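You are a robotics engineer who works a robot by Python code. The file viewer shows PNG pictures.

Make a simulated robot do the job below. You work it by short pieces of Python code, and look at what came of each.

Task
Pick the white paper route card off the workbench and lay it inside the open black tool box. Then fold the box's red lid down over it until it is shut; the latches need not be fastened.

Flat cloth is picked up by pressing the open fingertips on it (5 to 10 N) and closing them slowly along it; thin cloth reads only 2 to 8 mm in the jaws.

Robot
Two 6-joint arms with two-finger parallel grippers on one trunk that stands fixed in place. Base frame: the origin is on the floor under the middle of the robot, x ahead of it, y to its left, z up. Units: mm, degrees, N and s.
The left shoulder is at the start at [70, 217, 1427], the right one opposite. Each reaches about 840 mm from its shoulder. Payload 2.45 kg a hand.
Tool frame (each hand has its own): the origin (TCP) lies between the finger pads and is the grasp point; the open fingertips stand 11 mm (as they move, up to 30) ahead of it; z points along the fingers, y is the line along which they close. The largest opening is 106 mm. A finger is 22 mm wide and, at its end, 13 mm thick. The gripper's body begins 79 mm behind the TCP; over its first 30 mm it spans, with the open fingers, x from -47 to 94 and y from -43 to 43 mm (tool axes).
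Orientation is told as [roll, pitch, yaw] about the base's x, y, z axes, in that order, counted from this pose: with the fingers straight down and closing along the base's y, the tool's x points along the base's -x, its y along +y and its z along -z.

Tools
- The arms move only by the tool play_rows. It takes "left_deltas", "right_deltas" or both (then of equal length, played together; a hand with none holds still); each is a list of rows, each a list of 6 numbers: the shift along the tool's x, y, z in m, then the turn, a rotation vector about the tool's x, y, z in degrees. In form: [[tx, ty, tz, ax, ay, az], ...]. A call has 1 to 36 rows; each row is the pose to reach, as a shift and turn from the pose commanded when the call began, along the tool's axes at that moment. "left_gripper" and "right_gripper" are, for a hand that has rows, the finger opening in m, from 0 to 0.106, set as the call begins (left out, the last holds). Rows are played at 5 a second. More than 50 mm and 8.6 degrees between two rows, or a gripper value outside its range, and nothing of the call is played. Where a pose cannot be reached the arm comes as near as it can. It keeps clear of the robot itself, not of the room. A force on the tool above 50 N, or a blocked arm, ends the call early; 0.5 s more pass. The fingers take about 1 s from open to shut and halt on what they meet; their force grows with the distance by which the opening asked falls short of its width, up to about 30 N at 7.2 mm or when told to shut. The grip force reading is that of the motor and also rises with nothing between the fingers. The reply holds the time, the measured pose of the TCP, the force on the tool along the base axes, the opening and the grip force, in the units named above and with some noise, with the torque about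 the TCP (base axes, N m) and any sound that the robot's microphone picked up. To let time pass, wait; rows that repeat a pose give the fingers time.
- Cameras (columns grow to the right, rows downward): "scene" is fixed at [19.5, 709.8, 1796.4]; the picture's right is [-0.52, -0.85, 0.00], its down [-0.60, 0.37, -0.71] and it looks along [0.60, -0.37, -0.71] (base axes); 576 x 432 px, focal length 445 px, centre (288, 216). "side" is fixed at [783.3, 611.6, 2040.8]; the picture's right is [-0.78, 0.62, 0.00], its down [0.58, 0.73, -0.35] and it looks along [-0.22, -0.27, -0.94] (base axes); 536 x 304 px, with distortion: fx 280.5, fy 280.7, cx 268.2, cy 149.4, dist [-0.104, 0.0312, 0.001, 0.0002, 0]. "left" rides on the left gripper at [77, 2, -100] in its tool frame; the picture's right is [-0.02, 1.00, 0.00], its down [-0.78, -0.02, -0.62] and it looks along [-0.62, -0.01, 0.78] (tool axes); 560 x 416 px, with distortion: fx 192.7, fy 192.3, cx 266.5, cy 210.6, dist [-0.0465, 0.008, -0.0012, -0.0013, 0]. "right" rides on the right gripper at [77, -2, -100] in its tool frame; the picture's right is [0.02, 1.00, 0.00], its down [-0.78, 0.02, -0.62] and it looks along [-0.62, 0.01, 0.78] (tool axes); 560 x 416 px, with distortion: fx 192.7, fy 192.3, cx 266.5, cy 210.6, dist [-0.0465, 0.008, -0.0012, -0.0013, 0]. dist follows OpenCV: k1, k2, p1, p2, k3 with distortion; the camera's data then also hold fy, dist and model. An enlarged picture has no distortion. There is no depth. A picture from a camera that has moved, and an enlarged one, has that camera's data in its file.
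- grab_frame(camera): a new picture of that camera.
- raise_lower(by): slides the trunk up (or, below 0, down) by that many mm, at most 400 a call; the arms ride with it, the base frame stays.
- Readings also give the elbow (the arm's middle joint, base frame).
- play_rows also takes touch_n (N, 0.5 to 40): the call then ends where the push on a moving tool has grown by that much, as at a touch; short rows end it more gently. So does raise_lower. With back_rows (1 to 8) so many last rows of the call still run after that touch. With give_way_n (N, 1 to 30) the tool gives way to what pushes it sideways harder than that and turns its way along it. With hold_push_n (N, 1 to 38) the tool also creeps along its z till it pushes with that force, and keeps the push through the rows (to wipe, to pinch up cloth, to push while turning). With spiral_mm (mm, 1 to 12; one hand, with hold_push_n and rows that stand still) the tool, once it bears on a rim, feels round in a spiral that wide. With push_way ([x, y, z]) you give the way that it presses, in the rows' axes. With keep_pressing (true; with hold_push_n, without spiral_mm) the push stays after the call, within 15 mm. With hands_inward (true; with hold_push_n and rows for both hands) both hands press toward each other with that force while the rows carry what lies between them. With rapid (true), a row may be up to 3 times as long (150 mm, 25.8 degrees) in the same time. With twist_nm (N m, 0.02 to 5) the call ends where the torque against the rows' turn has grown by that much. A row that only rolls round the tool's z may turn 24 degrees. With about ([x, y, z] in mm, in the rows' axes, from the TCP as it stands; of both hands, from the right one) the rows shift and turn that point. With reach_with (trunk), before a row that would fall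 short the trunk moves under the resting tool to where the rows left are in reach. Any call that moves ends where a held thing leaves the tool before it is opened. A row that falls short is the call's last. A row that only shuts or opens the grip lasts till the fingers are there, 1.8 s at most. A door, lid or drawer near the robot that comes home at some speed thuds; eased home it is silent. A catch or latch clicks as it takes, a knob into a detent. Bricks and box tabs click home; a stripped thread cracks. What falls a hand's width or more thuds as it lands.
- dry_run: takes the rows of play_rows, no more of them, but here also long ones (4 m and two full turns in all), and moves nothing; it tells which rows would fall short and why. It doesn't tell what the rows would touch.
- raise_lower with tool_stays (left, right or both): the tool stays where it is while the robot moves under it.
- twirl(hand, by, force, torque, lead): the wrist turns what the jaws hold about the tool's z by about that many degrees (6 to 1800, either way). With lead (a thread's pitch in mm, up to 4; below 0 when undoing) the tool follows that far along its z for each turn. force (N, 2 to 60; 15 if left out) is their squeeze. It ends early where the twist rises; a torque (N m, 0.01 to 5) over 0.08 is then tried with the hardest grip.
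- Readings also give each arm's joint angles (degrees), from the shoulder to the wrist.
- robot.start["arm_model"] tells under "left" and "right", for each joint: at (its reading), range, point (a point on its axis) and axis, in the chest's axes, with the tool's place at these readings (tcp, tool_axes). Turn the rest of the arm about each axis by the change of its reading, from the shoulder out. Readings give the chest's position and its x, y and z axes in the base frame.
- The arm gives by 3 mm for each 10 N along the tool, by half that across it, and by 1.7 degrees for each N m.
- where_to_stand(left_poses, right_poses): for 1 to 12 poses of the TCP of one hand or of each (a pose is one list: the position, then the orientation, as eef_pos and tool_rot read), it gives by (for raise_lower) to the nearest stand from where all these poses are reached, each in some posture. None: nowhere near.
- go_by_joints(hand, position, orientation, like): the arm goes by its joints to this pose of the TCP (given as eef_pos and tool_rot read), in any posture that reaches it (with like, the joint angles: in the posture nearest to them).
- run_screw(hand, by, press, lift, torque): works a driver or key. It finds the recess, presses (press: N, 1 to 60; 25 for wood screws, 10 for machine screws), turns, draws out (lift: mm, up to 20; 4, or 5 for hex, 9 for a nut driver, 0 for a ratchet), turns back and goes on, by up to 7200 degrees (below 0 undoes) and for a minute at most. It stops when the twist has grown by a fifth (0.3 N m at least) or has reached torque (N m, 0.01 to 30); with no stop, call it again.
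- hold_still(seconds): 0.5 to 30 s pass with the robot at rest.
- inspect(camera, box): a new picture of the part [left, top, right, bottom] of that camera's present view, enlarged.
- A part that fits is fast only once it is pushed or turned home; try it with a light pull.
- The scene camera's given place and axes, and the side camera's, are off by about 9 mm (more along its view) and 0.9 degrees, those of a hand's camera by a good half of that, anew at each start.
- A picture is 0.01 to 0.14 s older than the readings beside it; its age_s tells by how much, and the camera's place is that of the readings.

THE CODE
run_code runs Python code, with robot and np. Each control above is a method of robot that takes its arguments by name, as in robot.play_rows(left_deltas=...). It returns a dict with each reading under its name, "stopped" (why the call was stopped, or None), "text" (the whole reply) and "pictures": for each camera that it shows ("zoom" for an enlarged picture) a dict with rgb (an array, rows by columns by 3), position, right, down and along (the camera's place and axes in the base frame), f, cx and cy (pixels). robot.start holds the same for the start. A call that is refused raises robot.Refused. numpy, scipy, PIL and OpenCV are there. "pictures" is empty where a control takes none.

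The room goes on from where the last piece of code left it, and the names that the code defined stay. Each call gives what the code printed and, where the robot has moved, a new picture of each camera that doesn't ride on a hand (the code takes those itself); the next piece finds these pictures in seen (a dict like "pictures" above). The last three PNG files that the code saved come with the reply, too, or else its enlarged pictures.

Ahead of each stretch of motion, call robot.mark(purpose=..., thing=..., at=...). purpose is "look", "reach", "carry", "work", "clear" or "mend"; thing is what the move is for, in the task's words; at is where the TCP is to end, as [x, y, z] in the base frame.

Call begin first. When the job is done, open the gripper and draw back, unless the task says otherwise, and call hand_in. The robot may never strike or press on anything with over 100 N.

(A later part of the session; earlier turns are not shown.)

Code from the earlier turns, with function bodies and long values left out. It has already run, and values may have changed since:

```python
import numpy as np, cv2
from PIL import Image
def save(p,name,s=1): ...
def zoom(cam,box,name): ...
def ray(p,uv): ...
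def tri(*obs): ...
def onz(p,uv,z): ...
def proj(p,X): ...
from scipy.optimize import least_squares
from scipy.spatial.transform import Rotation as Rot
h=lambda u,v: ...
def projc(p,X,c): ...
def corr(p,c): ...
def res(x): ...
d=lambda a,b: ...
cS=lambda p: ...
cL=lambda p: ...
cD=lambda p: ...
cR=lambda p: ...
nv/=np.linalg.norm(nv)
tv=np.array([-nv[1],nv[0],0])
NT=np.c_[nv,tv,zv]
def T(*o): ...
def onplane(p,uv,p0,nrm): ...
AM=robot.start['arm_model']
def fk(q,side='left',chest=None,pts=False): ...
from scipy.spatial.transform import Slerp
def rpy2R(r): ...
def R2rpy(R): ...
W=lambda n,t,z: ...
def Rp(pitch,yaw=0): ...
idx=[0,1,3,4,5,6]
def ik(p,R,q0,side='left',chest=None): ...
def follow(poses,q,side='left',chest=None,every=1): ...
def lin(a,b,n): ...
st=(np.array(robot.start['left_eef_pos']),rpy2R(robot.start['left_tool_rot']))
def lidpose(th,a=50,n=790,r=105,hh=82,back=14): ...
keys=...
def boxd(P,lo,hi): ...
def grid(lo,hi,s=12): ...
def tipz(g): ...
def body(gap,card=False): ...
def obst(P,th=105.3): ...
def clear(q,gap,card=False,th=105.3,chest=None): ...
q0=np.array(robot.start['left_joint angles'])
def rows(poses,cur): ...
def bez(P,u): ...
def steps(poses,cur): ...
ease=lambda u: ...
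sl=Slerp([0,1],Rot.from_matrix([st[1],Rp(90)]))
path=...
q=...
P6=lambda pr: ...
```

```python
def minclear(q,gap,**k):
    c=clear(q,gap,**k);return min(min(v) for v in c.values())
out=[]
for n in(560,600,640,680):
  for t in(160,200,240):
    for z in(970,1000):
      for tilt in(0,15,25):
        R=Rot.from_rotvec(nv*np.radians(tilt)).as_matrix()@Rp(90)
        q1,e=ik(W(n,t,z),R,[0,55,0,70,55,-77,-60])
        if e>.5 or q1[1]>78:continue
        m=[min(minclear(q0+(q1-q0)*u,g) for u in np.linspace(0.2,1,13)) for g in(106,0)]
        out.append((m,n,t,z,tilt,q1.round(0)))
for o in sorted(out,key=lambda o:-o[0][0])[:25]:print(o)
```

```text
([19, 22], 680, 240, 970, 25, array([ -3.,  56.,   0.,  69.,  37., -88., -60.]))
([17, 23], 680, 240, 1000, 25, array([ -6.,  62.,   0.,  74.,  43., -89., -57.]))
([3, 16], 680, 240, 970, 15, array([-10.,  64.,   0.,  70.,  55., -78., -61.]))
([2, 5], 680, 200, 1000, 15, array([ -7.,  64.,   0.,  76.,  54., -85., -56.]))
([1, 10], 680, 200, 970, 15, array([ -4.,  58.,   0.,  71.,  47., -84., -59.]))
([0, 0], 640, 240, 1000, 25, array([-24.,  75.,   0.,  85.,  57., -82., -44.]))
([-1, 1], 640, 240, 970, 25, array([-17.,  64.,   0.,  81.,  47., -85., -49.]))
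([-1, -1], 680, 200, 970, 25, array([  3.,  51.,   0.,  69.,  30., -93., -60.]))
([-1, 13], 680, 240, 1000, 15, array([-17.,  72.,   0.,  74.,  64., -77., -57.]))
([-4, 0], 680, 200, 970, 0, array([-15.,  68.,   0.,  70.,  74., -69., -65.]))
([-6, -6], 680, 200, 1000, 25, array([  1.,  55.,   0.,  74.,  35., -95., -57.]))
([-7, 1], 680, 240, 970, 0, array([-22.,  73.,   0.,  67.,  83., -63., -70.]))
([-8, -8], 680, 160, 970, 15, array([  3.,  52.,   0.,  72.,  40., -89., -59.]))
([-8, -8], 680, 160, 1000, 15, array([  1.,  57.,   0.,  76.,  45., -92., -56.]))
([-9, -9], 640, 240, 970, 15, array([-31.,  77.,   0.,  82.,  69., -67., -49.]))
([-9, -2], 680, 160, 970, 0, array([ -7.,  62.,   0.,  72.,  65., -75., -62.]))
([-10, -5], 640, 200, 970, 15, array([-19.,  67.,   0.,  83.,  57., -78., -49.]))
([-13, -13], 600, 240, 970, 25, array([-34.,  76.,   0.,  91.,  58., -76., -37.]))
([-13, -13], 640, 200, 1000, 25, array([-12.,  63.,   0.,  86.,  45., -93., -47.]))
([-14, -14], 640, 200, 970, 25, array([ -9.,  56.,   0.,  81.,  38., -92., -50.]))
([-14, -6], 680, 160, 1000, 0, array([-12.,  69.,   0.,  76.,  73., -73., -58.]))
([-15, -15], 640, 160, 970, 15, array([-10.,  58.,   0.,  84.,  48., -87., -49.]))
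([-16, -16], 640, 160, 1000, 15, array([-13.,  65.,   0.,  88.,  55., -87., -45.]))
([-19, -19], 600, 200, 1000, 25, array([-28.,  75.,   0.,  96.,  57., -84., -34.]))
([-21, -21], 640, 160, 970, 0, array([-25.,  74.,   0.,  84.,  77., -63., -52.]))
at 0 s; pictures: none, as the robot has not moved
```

```python
from scipy.optimize import minimize
import functools,time
_b=functools.lru_cache(None)(body);body=_b
goal=(W(706,146,950),Rp(90))
qg,e=ik(*goal,[0,55,0,70,55,-77,-60]);print(qg,clear(qg,0))
rg=np.array(AM['left']['range'])
def qpath(v,U):
    a=np.zeros(7);b=np.zeros(7);a[idx]=v[:6];b[idx]=v[6:]
    return [bez([q0,q0+(qg-q0)/3+a,q0+2*(qg-q0)/3+b,qg],u) for u in U]
U=np.linspace(0,1,17)
def rs(v):
    Q=qpath(v,U);F=[fk(q) for q in Q];r=[]
    for a,b in zip(F,F[1:]):
        r+=list((b[0]-a[0])/10)+list(np.degrees(Rot.from_matrix(a[1].T@b[1]).as_rotvec())/2.5)
    for q in Q[1:-1]:
        c=clear(q,40)
        r+=[max(0,45-c['lid'][0])/2,max(0,32-c['lid'][1])/2,max(0,32-c['hdl'][0])/2,max(0,45-c['gauge'][0])/2,max(0,-109-q[5])]
    return np.array(r)
t0=time.time();s=least_squares(rs,np.zeros(12),diff_step=None,max_nfev=25);print(time.time()-t0)
QP=qpath(s.x,ease(np.linspace(0,1,19))[1:])
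off=st[0]-fk(q0)[0]
path=[(fk(q)[0]+off*(1-(i+1)/len(QP)),fk(q)[1]) for i,q in enumerate(QP)]
for q,(p,R) in zip(QP,path):print((p@NT).round(0),(R[:,2]@NT).round(2),q.round(0),clear(q,40))
print(steps(path,st));print(robot.dry_run(left_deltas=rows(path,st))['text'])
```

```text
[  7.1   52.26   0.    59.48  53.26 -78.36 -69.28] {'lid': (77, 43), 'hdl': (35, 24), 'box': (148, 155), 'bench': (22, 157), 'gauge': (53, 92)}
1.9766361713409424
[ 602.   52. 1398.] [ 0.01 -0.02 -1.  ] [  16.  112.    0.  102.  115. -100.   10.] {'lid': (136, 268), 'hdl': (273, 402), 'box': (356, 489), 'bench': (475, 586), 'gauge': (372, 406)}
[ 615.   53. 1391.] [ 0.02 -0.04 -1.  ] [ 15. 110.   0. 100. 112. -99.   7.] {'lid': (128, 260), 'hdl': (261, 392), 'box': (349, 483), 'bench': (467, 583), 'gauge': (362, 393)}
[ 631.   55. 1380.] [ 0.04 -0.07 -1.  ] [ 15. 107.   0.  98. 110. -98.   3.] {'lid': (117, 251), 'hdl': (245, 378), 'box': (339, 473), 'bench': (456, 576), 'gauge': (350, 377)}
[ 650.   58. 1366.] [ 0.05 -0.09 -0.99] [ 14. 104.   0.  96. 106. -97.  -1.] {'lid': (104, 238), 'hdl': (227, 360), 'box': (326, 461), 'bench': (441, 565), 'gauge': (336, 357)}
[ 670.   62. 1349.] [ 0.07 -0.12 -0.99] [ 14. 100.   0.  93. 102. -96.  -6.] {'lid': (87, 222), 'hdl': (206, 340), 'box': (311, 445), 'bench': (423, 549), 'gauge': (314, 334)}
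[ 690.   67. 1327.] [ 0.09 -0.14 -0.99] [ 13.  96.   0.  90.  98. -94. -11.] {'lid': (68, 202), 'hdl': (183, 316), 'box': (291, 426), 'bench': (402, 527), 'gauge': (290, 310)}
[ 709.   74. 1301.] [ 0.1  -0.15 -0.98] [ 13.  92.   0.  87.  94. -93. -17.] {'lid': (44, 179), 'hdl': (158, 289), 'box': (269, 403), 'bench': (375, 505), 'gauge': (264, 286)}
[ 726.   82. 1270.] [ 0.11 -0.16 -0.98] [ 12.  87.   0.  84.  89. -91. -23.] {'lid': (17, 151), 'hdl': (127, 259), 'box': (243, 377), 'bench': (344, 475), 'gauge': (241, 262)}
[ 739.   90. 1236.] [ 0.12 -0.16 -0.98] [ 11.  83.   0.  81.  85. -89. -29.] {'lid': (7, 121), 'hdl': (95, 227), 'box': (217, 348), 'bench': (309, 440), 'gauge': (220, 242)}
[ 749.   99. 1199.] [ 0.12 -0.15 -0.98] [ 11.  78.   0.  78.  80. -88. -35.] {'lid': (18, 90), 'hdl': (60, 193), 'box': (192, 318), 'bench': (272, 403), 'gauge': (189, 227)}
[ 754.  108. 1160.] [ 0.11 -0.14 -0.98] [ 10.  74.   0.  75.  76. -86. -41.] {'lid': (17, 61), 'hdl': (26, 157), 'box': (172, 288), 'bench': (233, 365), 'gauge': (150, 216)}
[ 754.  117. 1121.] [ 0.1  -0.12 -0.99] [ 10.  70.   0.  72.  71. -85. -46.] {'lid': (16, 38), 'hdl': (29, 122), 'box': (159, 259), 'bench': (193, 326), 'gauge': (113, 209)}
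[ 750.  125. 1082.] [ 0.09 -0.1  -0.99] [  9.  66.   0.  69.  67. -83. -52.] {'lid': (26, 27), 'hdl': (41, 90), 'box': (156, 231), 'bench': (155, 288), 'gauge': (81, 196)}
[ 743.  131. 1046.] [ 0.07 -0.07 -1.  ] [  8.  62.   0.  66.  63. -82. -56.] {'lid': (41, 30), 'hdl': (25, 62), 'box': (161, 208), 'bench': (119, 252), 'gauge': (60, 163)}
[ 734.  137. 1014.] [ 0.05 -0.05 -1.  ] [  8.  59.   0.  64.  60. -81. -61.] {'lid': (54, 32), 'hdl': (26, 40), 'box': (154, 188), 'bench': (88, 220), 'gauge': (51, 136)}
[723. 141. 987.] [ 0.03 -0.03 -1.  ] [  8.  56.   0.  62.  57. -80. -64.] {'lid': (64, 35), 'hdl': (29, 28), 'box': (148, 173), 'bench': (61, 193), 'gauge': (51, 115)}
[714. 144. 965.] [ 0.01 -0.01 -1.  ] [  7.  54.   0.  61.  55. -79. -67.] {'lid': (72, 40), 'hdl': (32, 23), 'box': (147, 162), 'bench': (40, 172), 'gauge': (56, 101)}
[706. 146. 950.] [ 0.  0. -1.] [  7.  52.   0.  59.  53. -78. -69.] {'lid': (77, 43), 'hdl': (35, 24), 'box': (148, 155), 'bench': (25, 157), 'gauge': (53, 92)}
(np.float64(40.32129041980064), np.float64(3.5843027570274373))
every row is in reach
at 0 s; pictures: scene, side
```

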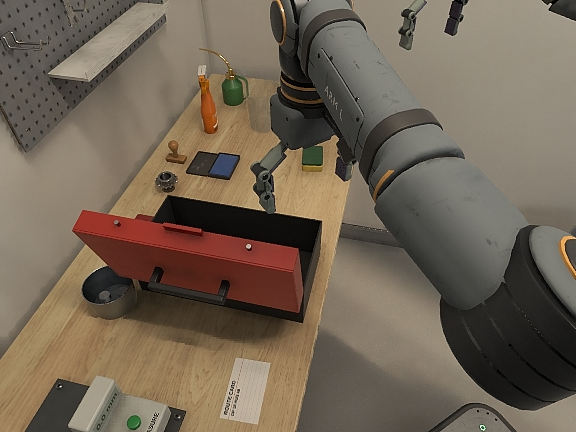

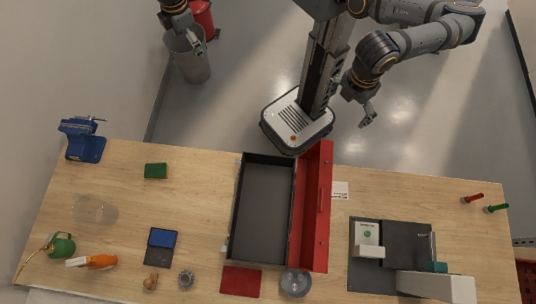

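```python
def clearf(q,gap,card=False,th=105.3,chest=None):
    p,R,J=fk(q,'left',chest,True)
    P=(body(gap,card)@R.T+p)@NT;o1=obst(P,th)
    A=np.vstack([np.linspace(J[1],J[3],8),np.linspace(J[3],J[5],10),np.linspace(J[5],J[6],3)])@NT;o2=obst(A,th)
    return {k:(o1[k].min(),o2[k].min()-58) for k in o1}
def overlay(p,q,gap,name,s=2,off=np.zeros(3),chest=None):
    im=cv2.resize(np.asarray(p['rgb']).astype(np.uint8),None,fx=s,fy=s,interpolation=cv2.INTER_CUBIC)
    pp,R,J=fk(q,'left',chest,True)
    for lo,hi in(([-47,-43,-135],[47,43,-79]),([40,-24,-140],[112,24,-85])):
        Cn=np.array([[x,y,z] for x in(lo[0],hi[0]) for y in(lo[1],hi[1]) for z in(lo[2],hi[2])])
        uv=[proj(p,pp+off+R@c)*s for c in Cn]
        for i in range(8):
            for j in range(i):
                if (Cn[i]!=Cn[j]).sum()==1:cv2.line(im,tuple(uv[i].astype(int)),tuple(uv[j].astype(int)),(0,255,0),1)
    for a in np.vstack([np.linspace(J[3],J[5],4),J[6:7]]):
        a=a+off;cv2.circle(im,tuple((proj(p,a)*s).astype(int)),int(s*58*p['f']/((a-p['position'])@p['along'])),(255,255,0),1)
    Image.fromarray(im).save(name)
A1=zoom('scene',[230,0,480,220],'a1.png');A2=zoom('side',[310,0,490,135],'a2.png')
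overlay(cS(A1),q0,106,'a1.png',off=off);overlay(cD(A2),q0,106,'a2.png',off=off)
def rs(v):
    Q=qpath(v,U);F=[fk(q) for q in Q];r=[]
    for a,b in zip(F,F[1:]):
        r+=list((b[0]-a[0])/10)+list(np.degrees(Rot.from_matrix(a[1].T@b[1]).as_rotvec())/2.5)
    for q in Q[1:-1]:
        c=clearf(q,20)
        r+=[max(0,52-c['lid'][0])/2,max(0,40-c['lid'][1])/2,max(0,40-c['hdl'][0])/2,max(0,30-c['hdl'][1])/2,max(0,45-c['gauge'][0])/2,max(0,-109-q[5])]
    return np.array(r)
s=least_squares(rs,np.zeros(12),max_nfev=40)
QP=qpath(s.x,ease(np.linspace(0,1,19))[1:])
path=[(fk(q)[0]+off*(1-(i+1)/len(QP)),fk(q)[1]) for i,q in enumerate(QP)]
for q,(p,R) in zip(QP,path):print((p@NT).round(0),(R[:,2]@NT).round(2),q.round(0),clear(q,20))
print(steps(path,st));print(robot.dry_run(left_deltas=rows(path,st))['text'])
```

```text
a1.png {'position': array([  19.5,  709.8, 1796.4]), 'right': array([-0.52, -0.85,  0.  ]), 'down': array([-0.6 ,  0.37, -0.71]), 'along': array([ 0.6 , -0.37, -0.71]), 'f': 873.0, 'cx': 156.4, 'cy': 424.1, 'age_s': 0.1, 'rgb': (432, 576, 3)}
a2.png {'position': array([ 783.3,  611.6, 2040.8]), 'right': array([-0.78,  0.62,  0.  ]), 'down': array([ 0.58,  0.73, -0.35]), 'along': array([-0.22, -0.27, -0.94]), 'f': 582.7, 'cx': -24.9, 'cy': 336.3, 'age_s': 0.052, 'rgb': (306, 536, 3)}
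[ 600.   56. 1395.] [-0.02  0.01 -1.  ] [  14.  113.    0.  101.  116. -101.    9.] {'lid': (132, 264), 'hdl': (272, 398), 'box': (353, 486), 'bench': (469, 586), 'gauge': (379, 403)}
[ 610.   63. 1383.] [-0.04  0.01 -1.  ] [  12.  111.    0.   99.  114. -101.    5.] {'lid': (120, 253), 'hdl': (257, 382), 'box': (343, 475), 'bench': (456, 584), 'gauge': (366, 386)}
[ 622.   72. 1367.] [-0.07  0.02 -1.  ] [  10.  109.    0.   96.  113. -102.    0.] {'lid': (107, 238), 'hdl': (239, 363), 'box': (330, 461), 'bench': (440, 574), 'gauge': (346, 364)}
[ 635.   83. 1347.] [-0.1   0.03 -0.99] [   8.  107.    0.   93.  110. -102.   -5.] {'lid': (91, 221), 'hdl': (218, 341), 'box': (316, 444), 'bench': (420, 554), 'gauge': (321, 339)}
[ 648.   96. 1324.] [-0.12  0.03 -0.99] [   6.  104.    0.   89.  108. -102.  -11.] {'lid': (73, 201), 'hdl': (195, 316), 'box': (300, 425), 'bench': (396, 531), 'gauge': (295, 311)}
[ 661.  111. 1298.] [-0.14  0.02 -0.99] [   4.  100.    0.   86.  104. -102.  -18.] {'lid': (55, 179), 'hdl': (169, 290), 'box': (283, 404), 'bench': (369, 504), 'gauge': (270, 282)}
[ 673.  125. 1268.] [-0.16  0.02 -0.99] [   3.   96.    0.   83.  100. -102.  -24.] {'lid': (50, 154), 'hdl': (143, 263), 'box': (267, 381), 'bench': (339, 473), 'gauge': (243, 254)}
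[ 683.  139. 1235.] [-0.17  0.01 -0.99] [   2.   91.    0.   80.   96. -101.  -31.] {'lid': (57, 129), 'hdl': (119, 234), 'box': (251, 358), 'bench': (306, 441), 'gauge': (215, 229)}
[ 691.  150. 1201.] [-0.17  0.   -0.99] [  2.  87.   0.  77.  91. -99. -38.] {'lid': (66, 106), 'hdl': (100, 204), 'box': (236, 333), 'bench': (271, 406), 'gauge': (192, 210)}
[ 697.  159. 1165.] [-0.16 -0.01 -0.99] [  2.  82.   0.  74.  86. -98. -44.] {'lid': (50, 85), 'hdl': (90, 173), 'box': (223, 309), 'bench': (235, 370), 'gauge': (158, 195)}
[ 702.  165. 1129.] [-0.15 -0.01 -0.99] [  3.  77.   0.  71.  81. -96. -49.] {'lid': (53, 69), 'hdl': (89, 144), 'box': (212, 284), 'bench': (199, 334), 'gauge': (125, 186)}
[ 705.  167. 1093.] [-0.13 -0.02 -0.99] [  3.  72.   0.  69.  76. -93. -54.] {'lid': (58, 58), 'hdl': (79, 115), 'box': (205, 259), 'bench': (164, 299), 'gauge': (97, 184)}
[ 706.  166. 1059.] [-0.11 -0.02 -0.99] [  4.  67.   0.  67.  71. -90. -58.] {'lid': (64, 54), 'hdl': (59, 89), 'box': (200, 236), 'bench': (131, 265), 'gauge': (78, 173)}
[ 707.  163. 1029.] [-0.08 -0.02 -1.  ] [  5.  63.   0.  65.  66. -88. -62.] {'lid': (70, 51), 'hdl': (50, 66), 'box': (184, 213), 'bench': (100, 235), 'gauge': (63, 146)}
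[ 708.  159. 1002.] [-0.06 -0.01 -1.  ] [  6.  59.   0.  63.  62. -85. -65.] {'lid': (74, 46), 'hdl': (45, 48), 'box': (169, 194), 'bench': (74, 208), 'gauge': (61, 125)}
[707. 154. 979.] [-0.04 -0.01 -1.  ] [  6.  56.   0.  61.  58. -82. -67.] {'lid': (76, 45), 'hdl': (39, 35), 'box': (159, 177), 'bench': (52, 186), 'gauge': (62, 109)}
[707. 149. 962.] [-0.02 -0.   -1.  ] [  7.  54.   0.  60.  55. -80. -68.] {'lid': (77, 44), 'hdl': (37, 28), 'box': (152, 164), 'bench': (35, 169), 'gauge': (58, 98)}
[706. 146. 950.] [ 0.  0. -1.] [  7.  52.   0.  59.  53. -78. -69.] {'lid': (77, 43), 'hdl': (35, 24), 'box': (148, 155), 'bench': (23, 157), 'gauge': (53, 92)}
(np.float64(37.616590572693354), np.float64(3.5010042536312214))
every row is in reach
at 0 s; pictures: scene, side, a1.png, a2.png
```

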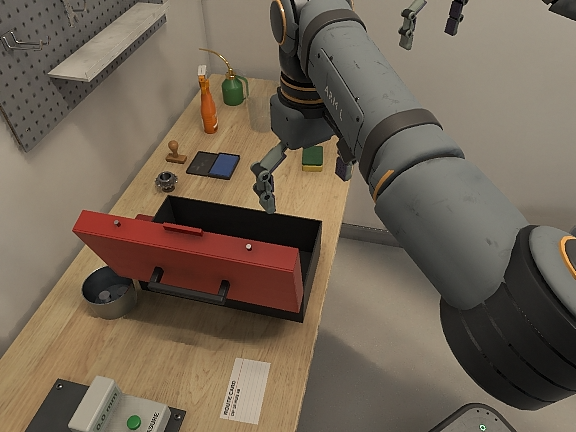

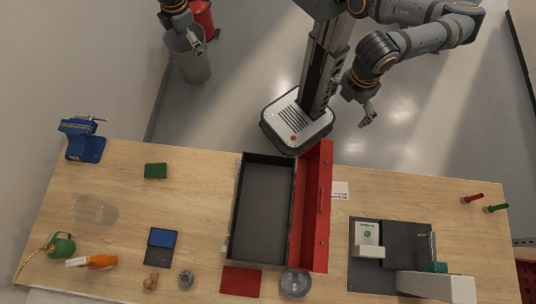

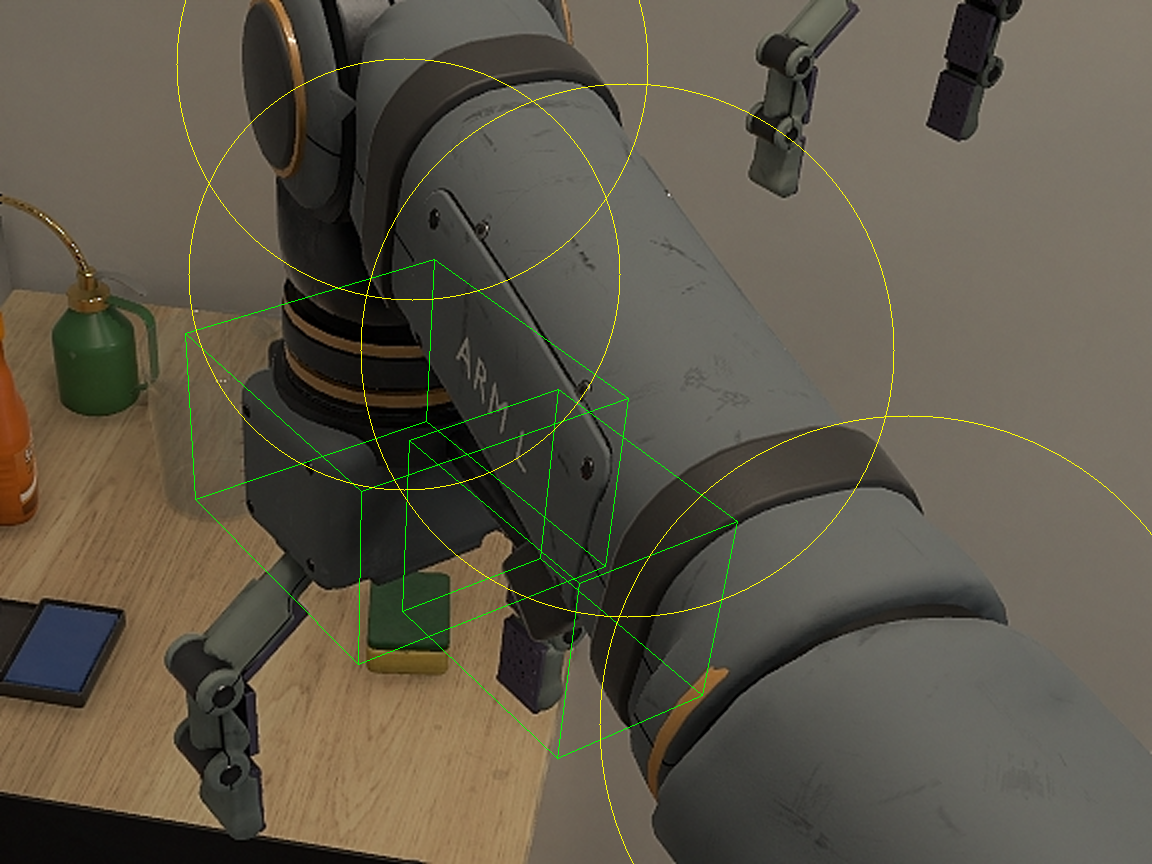

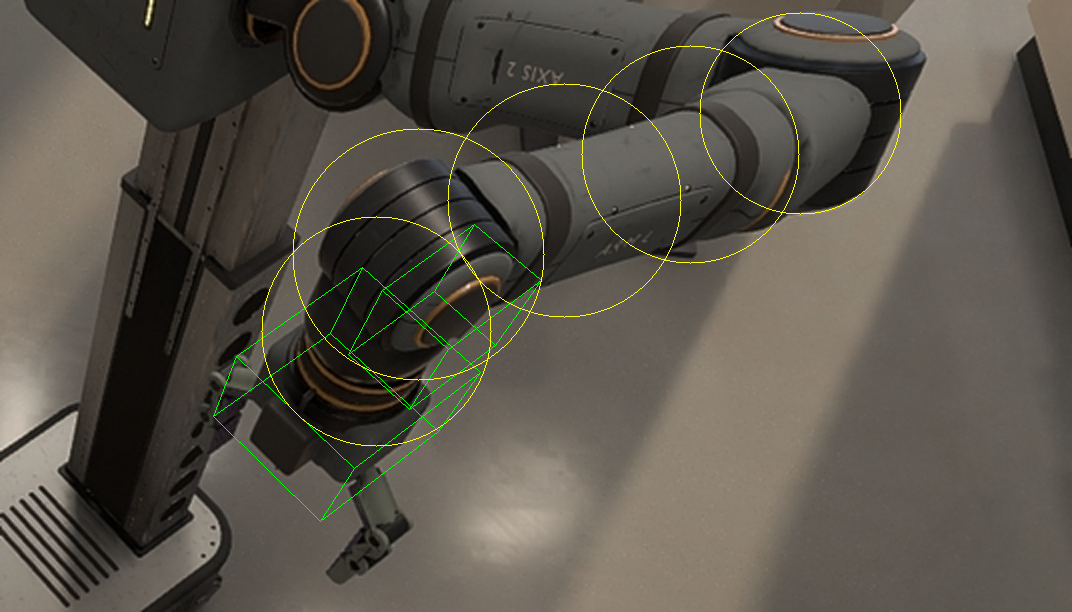

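```python
N=len(path)
path2=[(p-8*tv*max(0,(i+1-10)/(N-10)),R) for i,(p,R) in enumerate(path)]
print(robot.dry_run(left_deltas=rows(path2,st))['text'])
cmd=st
def meas(r):return np.array(r['left_eef_pos'],float),rpy2R(r['left_tool_rot'])
def show(r):
    p,R=meas(r)
    print('t',r['t'],'stop',r['stopped'],'ntz',(p@NT).round(1),'rpy',r['left_tool_rot'],'F',(np.array(r['left_ft_force'])@NT).round(1),'M',(np.array(r['left_ft_torque'])@NT).round(2),'gap',r['left_finger_gap'],r['left_grip_force'],'q',r['left_joint angles'],'chest',r.get('chest position'))
def play(poses,**k):
    global cmd,last
    r=robot.play_rows(left_deltas=rows(poses,cmd),**k);last=r
    cmd=poses[-1] if not r['stopped'] else meas(r)
    show(r);return r
robot.mark(purpose='reach',thing='route card',at=[float(x) for x in W(706,138,927)])
r=play(path2,left_gripper=0.0)
print(r['text'])
L1=robot.grab_frame(camera='left')['pictures']['left'];r1=r;save(L1,'l1.png',2)
```

```text
every row is in reach
t 2.5 stop None ntz [ 675.   124.2 1257.7] rpy [-7.7, 5.0, -19.4] F [-0.4  0.1  0.1] M [-0.01 -0.04  0.  ] gap 0.0 25.2 q [5.8, 91.8, 0.0, 83.0, 95.8, -103.7, -25.4] chest [4.2, 3.2, 1426.0]
t: 2.5
left_eef_pos: [390.3, 564.5, 1257.7]
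left_tool_rot: [-7.7, 5.0, -19.4]
left_ft_force: [-0.3, -0.2, 0.1]
left_ft_torque: [0.02, -0.03, 0.0]
left_finger_gap: 0.0
left_grip_force: 25.2
left_joint angles: [5.8, 91.8, 0.0, 83.0, 95.8, -103.7, -25.4]
left_elbow: [96.2, 511.7, 1439.1]
left hand out of reach, approached as far as the arm can: row 8 (row 8: the arm can't take that pose from this posture; short by 25.0 mm and 2.0 degrees)
right_eef_pos: [607.0, 28.9, 1421.7]
right_tool_rot: [-0.1, 0.1, 0.0]
right_ft_force: [0.7, 0.4, 0.9]
right_ft_torque: [-0.03, -0.01, -0.01]
right_finger_gap: 105.8
right_grip_force: 0.1
right_joint angles: [105.7, -23.0, 0.0, 11.0, 6.7, -115.3, 25.1]
right_elbow: [322.1, -96.4, 1529.0]
left joints allow a turn about the tool's z of: [140.0, -190.0]
trunk travel left (down, up): [-900.0, 40.0]
chest position: [4.2, 3.2, 1426.0]
chest axes: [[1.0, 0.0, -0.003], [0.0, 1.0, -0.0021], [0.003, 0.0021, 1.0]]
at 2 s; pictures: scene, side, l1.png
```

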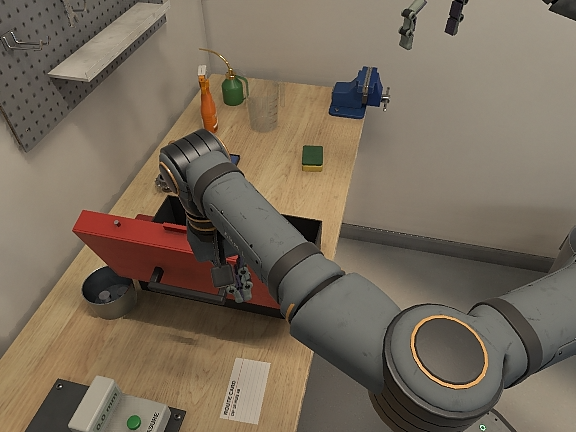

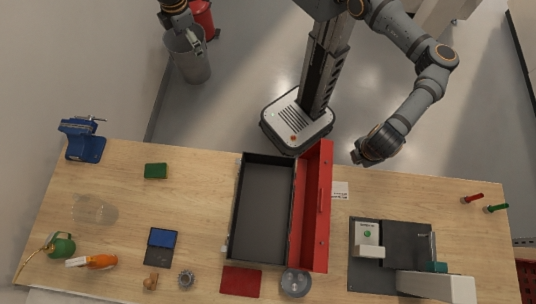

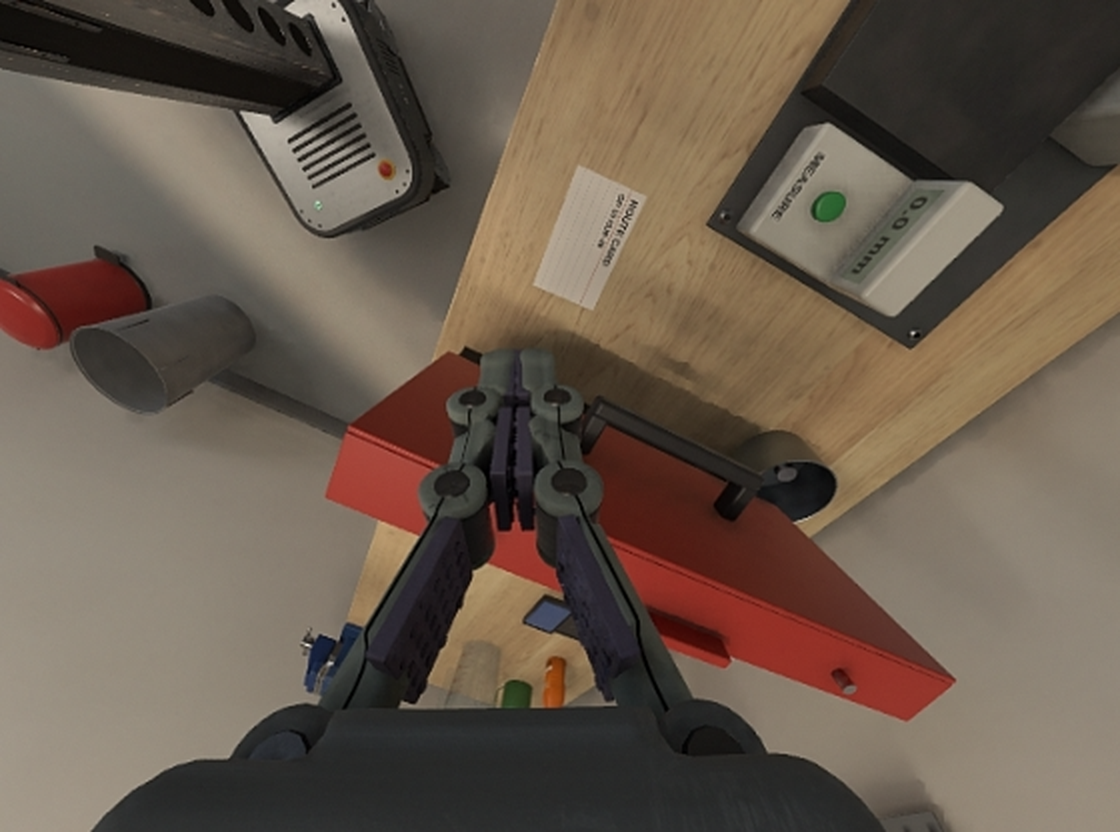

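```python
qa=np.array(r['left_joint angles']);print((meas(r)[0]-fk(qa)[0])@NT)
H1=zoom('left',[270,170,410,275],'h1.png');save(H1,'h1.png',2)
H2=zoom('left',[225,65,365,170],'h2.png');save(H2,'h2.png',2)
for tg in[(706,140,950),(706,150,955),(712,155,965),(720,170,990)]:
    qg,e=ik(W(*tg),Rp(90),[0,55,0,70,55,-77,-60]);print(tg,qg)
    for u in np.linspace(0,1,11):
        q=qa+(qg-qa)*u;p,R=fk(q);print((p@NT).round(0),clear(q,0))
```

```text
[ 4.59 -1.36 -0.9 ]
h1.png {'position': array([ 330.7,  601.3, 1361.8]), 'right': array([ 0.34,  0.93, -0.14]), 'down': array([ 0.81, -0.21,  0.55]), 'along': array([ 0.48, -0.3 , -0.83]), 'f': 734.4, 'cx': -9.6, 'cy': 158.8, 'age_s': 0.031, 'rgb': (414, 560, 3)}
h2.png {'position': array([ 330.7,  601.3, 1361.8]), 'right': array([ 0.34,  0.93, -0.14]), 'down': array([ 0.81, -0.21,  0.55]), 'along': array([ 0.48, -0.3 , -0.83]), 'f': 724.2, 'cx': 167.3, 'cy': 566.9, 'age_s': 0.031, 'rgb': (414, 560, 3)}
(706, 140, 950) [  7.79  51.57   0.    59.66  52.31 -78.82 -68.86]
[ 670.  126. 1259.] {'lid': (53, 144), 'hdl': (136, 253), 'box': (260, 372), 'bench': (329, 463), 'gauge': (239, 251)}
[ 685.  129. 1232.] {'lid': (50, 124), 'hdl': (110, 229), 'box': (242, 352), 'bench': (303, 438), 'gauge': (219, 235)}
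[ 698.  133. 1205.] {'lid': (55, 102), 'hdl': (87, 204), 'box': (225, 331), 'bench': (276, 411), 'gauge': (201, 222)}
[ 709.  136. 1176.] {'lid': (40, 82), 'hdl': (69, 178), 'box': (209, 309), 'bench': (247, 382), 'gauge': (170, 212)}
[ 717.  139. 1146.] {'lid': (28, 63), 'hdl': (60, 151), 'box': (196, 286), 'bench': (217, 352), 'gauge': (140, 204)}
[ 722.  142. 1115.] {'lid': (33, 47), 'hdl': (61, 124), 'box': (186, 263), 'bench': (186, 321), 'gauge': (112, 200)}
[ 725.  144. 1083.] {'lid': (38, 38), 'hdl': (59, 96), 'box': (180, 240), 'bench': (154, 289), 'gauge': (89, 196)}
[ 725.  145. 1050.] {'lid': (48, 37), 'hdl': (36, 70), 'box': (178, 216), 'bench': (122, 256), 'gauge': (75, 166)}
[ 721.  145. 1017.] {'lid': (57, 36), 'hdl': (32, 46), 'box': (161, 193), 'bench': (89, 223), 'gauge': (65, 138)}
[715. 143. 983.] {'lid': (65, 35), 'hdl': (30, 27), 'box': (148, 171), 'bench': (55, 190), 'gauge': (70, 113)}
[706. 140. 950.] {'lid': (72, 37), 'hdl': (30, 19), 'box': (142, 150), 'bench': (22, 157), 'gauge': (54, 94)}
(706, 150, 955) [  6.1   53.44   0.    60.35  54.62 -78.44 -69.  ]
[ 670.  126. 1259.] {'lid': (53, 144), 'hdl': (136, 253), 'box': (260, 372), 'bench': (329, 463), 'gauge': (239, 251)}
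[ 685.  129. 1233.] {'lid': (50, 124), 'hdl': (110, 230), 'box': (242, 352), 'bench': (303, 438), 'gauge': (220, 235)}
[ 697.  133. 1206.] {'lid': (55, 103), 'hdl': (87, 205), 'box': (225, 331), 'bench': (277, 411), 'gauge': (202, 223)}
[ 708.  137. 1177.] {'lid': (41, 83), 'hdl': (70, 179), 'box': (210, 310), 'bench': (249, 383), 'gauge': (171, 212)}
[ 716.  140. 1148.] {'lid': (29, 64), 'hdl': (62, 153), 'box': (197, 288), 'bench': (219, 354), 'gauge': (142, 204)}
[ 721.  144. 1117.] {'lid': (35, 50), 'hdl': (62, 126), 'box': (188, 266), 'bench': (188, 323), 'gauge': (114, 199)}
[ 724.  147. 1085.] {'lid': (40, 41), 'hdl': (63, 100), 'box': (183, 243), 'bench': (157, 292), 'gauge': (90, 198)}
[ 723.  149. 1053.] {'lid': (51, 41), 'hdl': (42, 75), 'box': (183, 221), 'bench': (125, 260), 'gauge': (75, 169)}
[ 721.  150. 1021.] {'lid': (62, 42), 'hdl': (37, 53), 'box': (168, 200), 'bench': (93, 227), 'gauge': (64, 141)}
[715. 151. 988.] {'lid': (71, 41), 'hdl': (37, 36), 'box': (157, 180), 'bench': (60, 194), 'gauge': (66, 115)}
[706. 150. 955.] {'lid': (80, 46), 'hdl': (38, 28), 'box': (152, 161), 'bench': (27, 162), 'gauge': (55, 95)}
(712, 155, 965) [  6.88  54.54   0.    59.74  55.41 -79.25 -69.77]
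[ 670.  126. 1259.] {'lid': (53, 144), 'hdl': (136, 253), 'box': (260, 372), 'bench': (329, 463), 'gauge': (239, 251)}
[ 685.  129. 1234.] {'lid': (51, 125), 'hdl': (111, 231), 'box': (243, 353), 'bench': (305, 439), 'gauge': (219, 235)}
[ 698.  134. 1208.] {'lid': (56, 105), 'hdl': (89, 207), 'box': (227, 334), 'bench': (279, 414), 'gauge': (203, 222)}
[ 708.  138. 1181.] {'lid': (44, 86), 'hdl': (72, 183), 'box': (213, 314), 'bench': (252, 387), 'gauge': (174, 211)}
[ 717.  142. 1152.] {'lid': (32, 69), 'hdl': (64, 158), 'box': (201, 293), 'bench': (224, 358), 'gauge': (144, 202)}
[ 723.  146. 1123.] {'lid': (37, 54), 'hdl': (65, 132), 'box': (192, 272), 'bench': (194, 329), 'gauge': (116, 197)}
[ 726.  149. 1092.] {'lid': (43, 45), 'hdl': (68, 107), 'box': (187, 250), 'bench': (164, 298), 'gauge': (91, 194)}
[ 727.  152. 1061.] {'lid': (52, 43), 'hdl': (48, 83), 'box': (187, 229), 'bench': (133, 267), 'gauge': (73, 175)}
[ 725.  154. 1029.] {'lid': (63, 45), 'hdl': (41, 61), 'box': (176, 208), 'bench': (101, 236), 'gauge': (61, 146)}
[720. 155. 997.] {'lid': (73, 44), 'hdl': (42, 42), 'box': (164, 188), 'bench': (69, 204), 'gauge': (60, 120)}
[712. 155. 965.] {'lid': (82, 48), 'hdl': (40, 32), 'box': (158, 170), 'bench': (37, 172), 'gauge': (57, 97)}
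(720, 170, 990) [  5.98  58.57   0.    60.38  59.38 -80.47 -70.39]
[ 670.  126. 1259.] {'lid': (53, 144), 'hdl': (136, 253), 'box': (260, 372), 'bench': (329, 463), 'gauge': (239, 251)}
[ 684.  130. 1236.] {'lid': (52, 127), 'hdl': (113, 233), 'box': (245, 355), 'bench': (307, 441), 'gauge': (220, 236)}
[ 697.  134. 1212.] {'lid': (56, 109), 'hdl': (93, 212), 'box': (231, 338), 'bench': (284, 418), 'gauge': (203, 222)}
[ 707.  139. 1188.] {'lid': (51, 92), 'hdl': (78, 190), 'box': (219, 320), 'bench': (259, 394), 'gauge': (180, 211)}
[ 716.  144. 1162.] {'lid': (37, 77), 'hdl': (68, 167), 'box': (208, 302), 'bench': (233, 368), 'gauge': (152, 202)}
[ 722.  150. 1135.] {'lid': (40, 64), 'hdl': (69, 145), 'box': (200, 283), 'bench': (206, 341), 'gauge': (125, 194)}
[ 727.  155. 1107.] {'lid': (48, 54), 'hdl': (72, 122), 'box': (196, 264), 'bench': (179, 313), 'gauge': (99, 189)}
[ 729.  159. 1079.] {'lid': (54, 51), 'hdl': (64, 101), 'box': (195, 246), 'bench': (150, 285), 'gauge': (77, 187)}
[ 728.  163. 1049.] {'lid': (67, 54), 'hdl': (52, 81), 'box': (194, 228), 'bench': (121, 256), 'gauge': (62, 162)}
[ 725.  167. 1020.] {'lid': (79, 55), 'hdl': (52, 63), 'box': (184, 211), 'bench': (92, 226), 'gauge': (52, 136)}
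[720. 170. 990.] {'lid': (90, 56), 'hdl': (53, 51), 'box': (177, 195), 'bench': (62, 197), 'gauge': (53, 111)}
at 2 s; pictures: h1.png, h2.png
```

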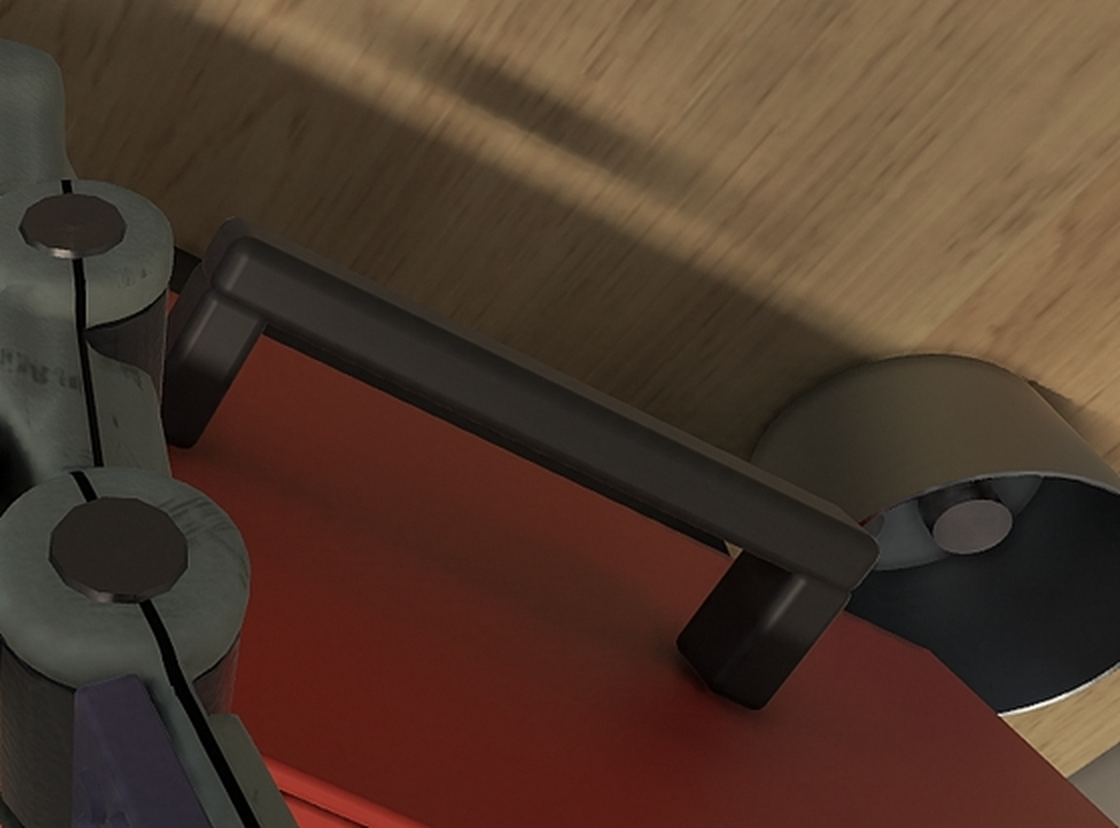

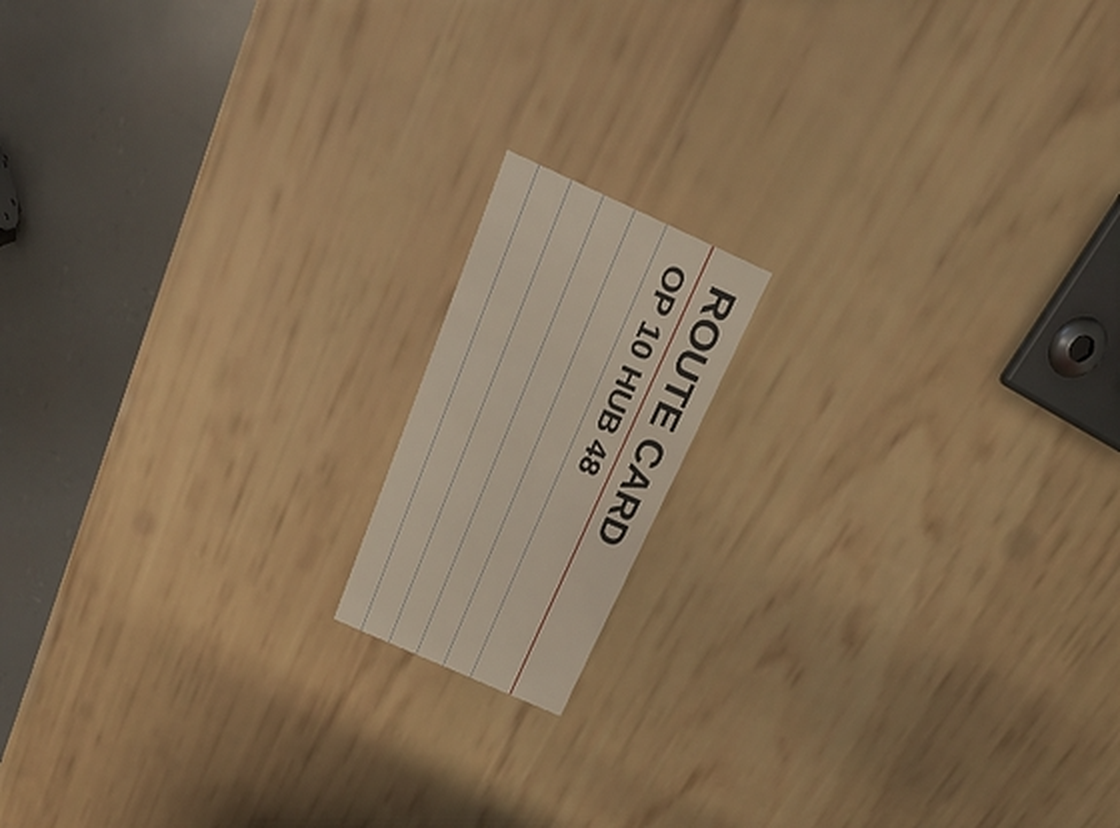

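```python
goal=(W(707,142,948),Rp(90))
qg,e=ik(*goal,[0,55,0,70,55,-77,-60])
r=robot.go_by_joints(hand='left',position=P6(goal)[:3],orientation=P6(goal)[3:],like=[float(x) for x in qg]);show(r);print(r['text'])
cmd=goal;r2=r
L2=robot.grab_frame(camera='left')['pictures']['left'];save(L2,'l2.png',2)
H3=zoom('left',[110,20,350,260],'h3.png');save(H3,'h3.png',2)
```

```text
t 5.2 stop None ntz [707.9 141.3 948. ] rpy [-0.1, 0.0, -45.0] F [ 0.8 -0.7  0.2] M [ 0.01 -0.01  0.  ] gap 0.0 25.0 q [6.5, 52.2, 0.0, 60.6, 53.2, -78.3, -68.4] chest [4.2, 3.2, 1426.5]
t: 5.2
left_eef_pos: [401.5, 599.9, 948.0]
left_tool_rot: [-0.1, 0.0, -45.0]
left_ft_force: [1.1, 0.1, 0.2]
left_ft_torque: [0.02, 0.0, 0.0]
left_finger_gap: 0.0
left_grip_force: 25.0
left_joint angles: [6.5, 52.2, 0.0, 60.6, 53.2, -78.3, -68.4]
left_elbow: [121.0, 453.5, 1247.8]
right_eef_pos: [606.9, 29.4, 1421.7]
right_tool_rot: [-0.1, 0.2, 0.0]
right_ft_force: [0.0, -0.5, 0.6]
right_ft_torque: [-0.02, 0.0, 0.0]
right_finger_gap: 105.8
right_grip_force: 0.0
right_joint angles: [105.7, -23.0, 0.0, 11.0, 6.7, -115.3, 25.1]
right_elbow: [322.1, -96.4, 1529.0]
trunk travel left (down, up): [-900.0, 40.0]
chest position: [4.2, 3.2, 1426.5]
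chest axes: [[1.0, 0.0, -0.003], [0.0, 1.0, -0.0022], [0.003, 0.0022, 1.0]]
h3.png {'position': array([ 346.9,  654.9, 1048.8]), 'right': array([ 0.72,  0.69, -0.  ]), 'down': array([ 0.54, -0.57,  0.62]), 'along': array([ 0.43, -0.45, -0.78]), 'f': 315.6, 'cx': 343.1, 'cy': 329.6, 'age_s': 0.044, 'rgb': (414, 560, 3)}
at 5 s; pictures: scene, side, l2.png, h3.png
```

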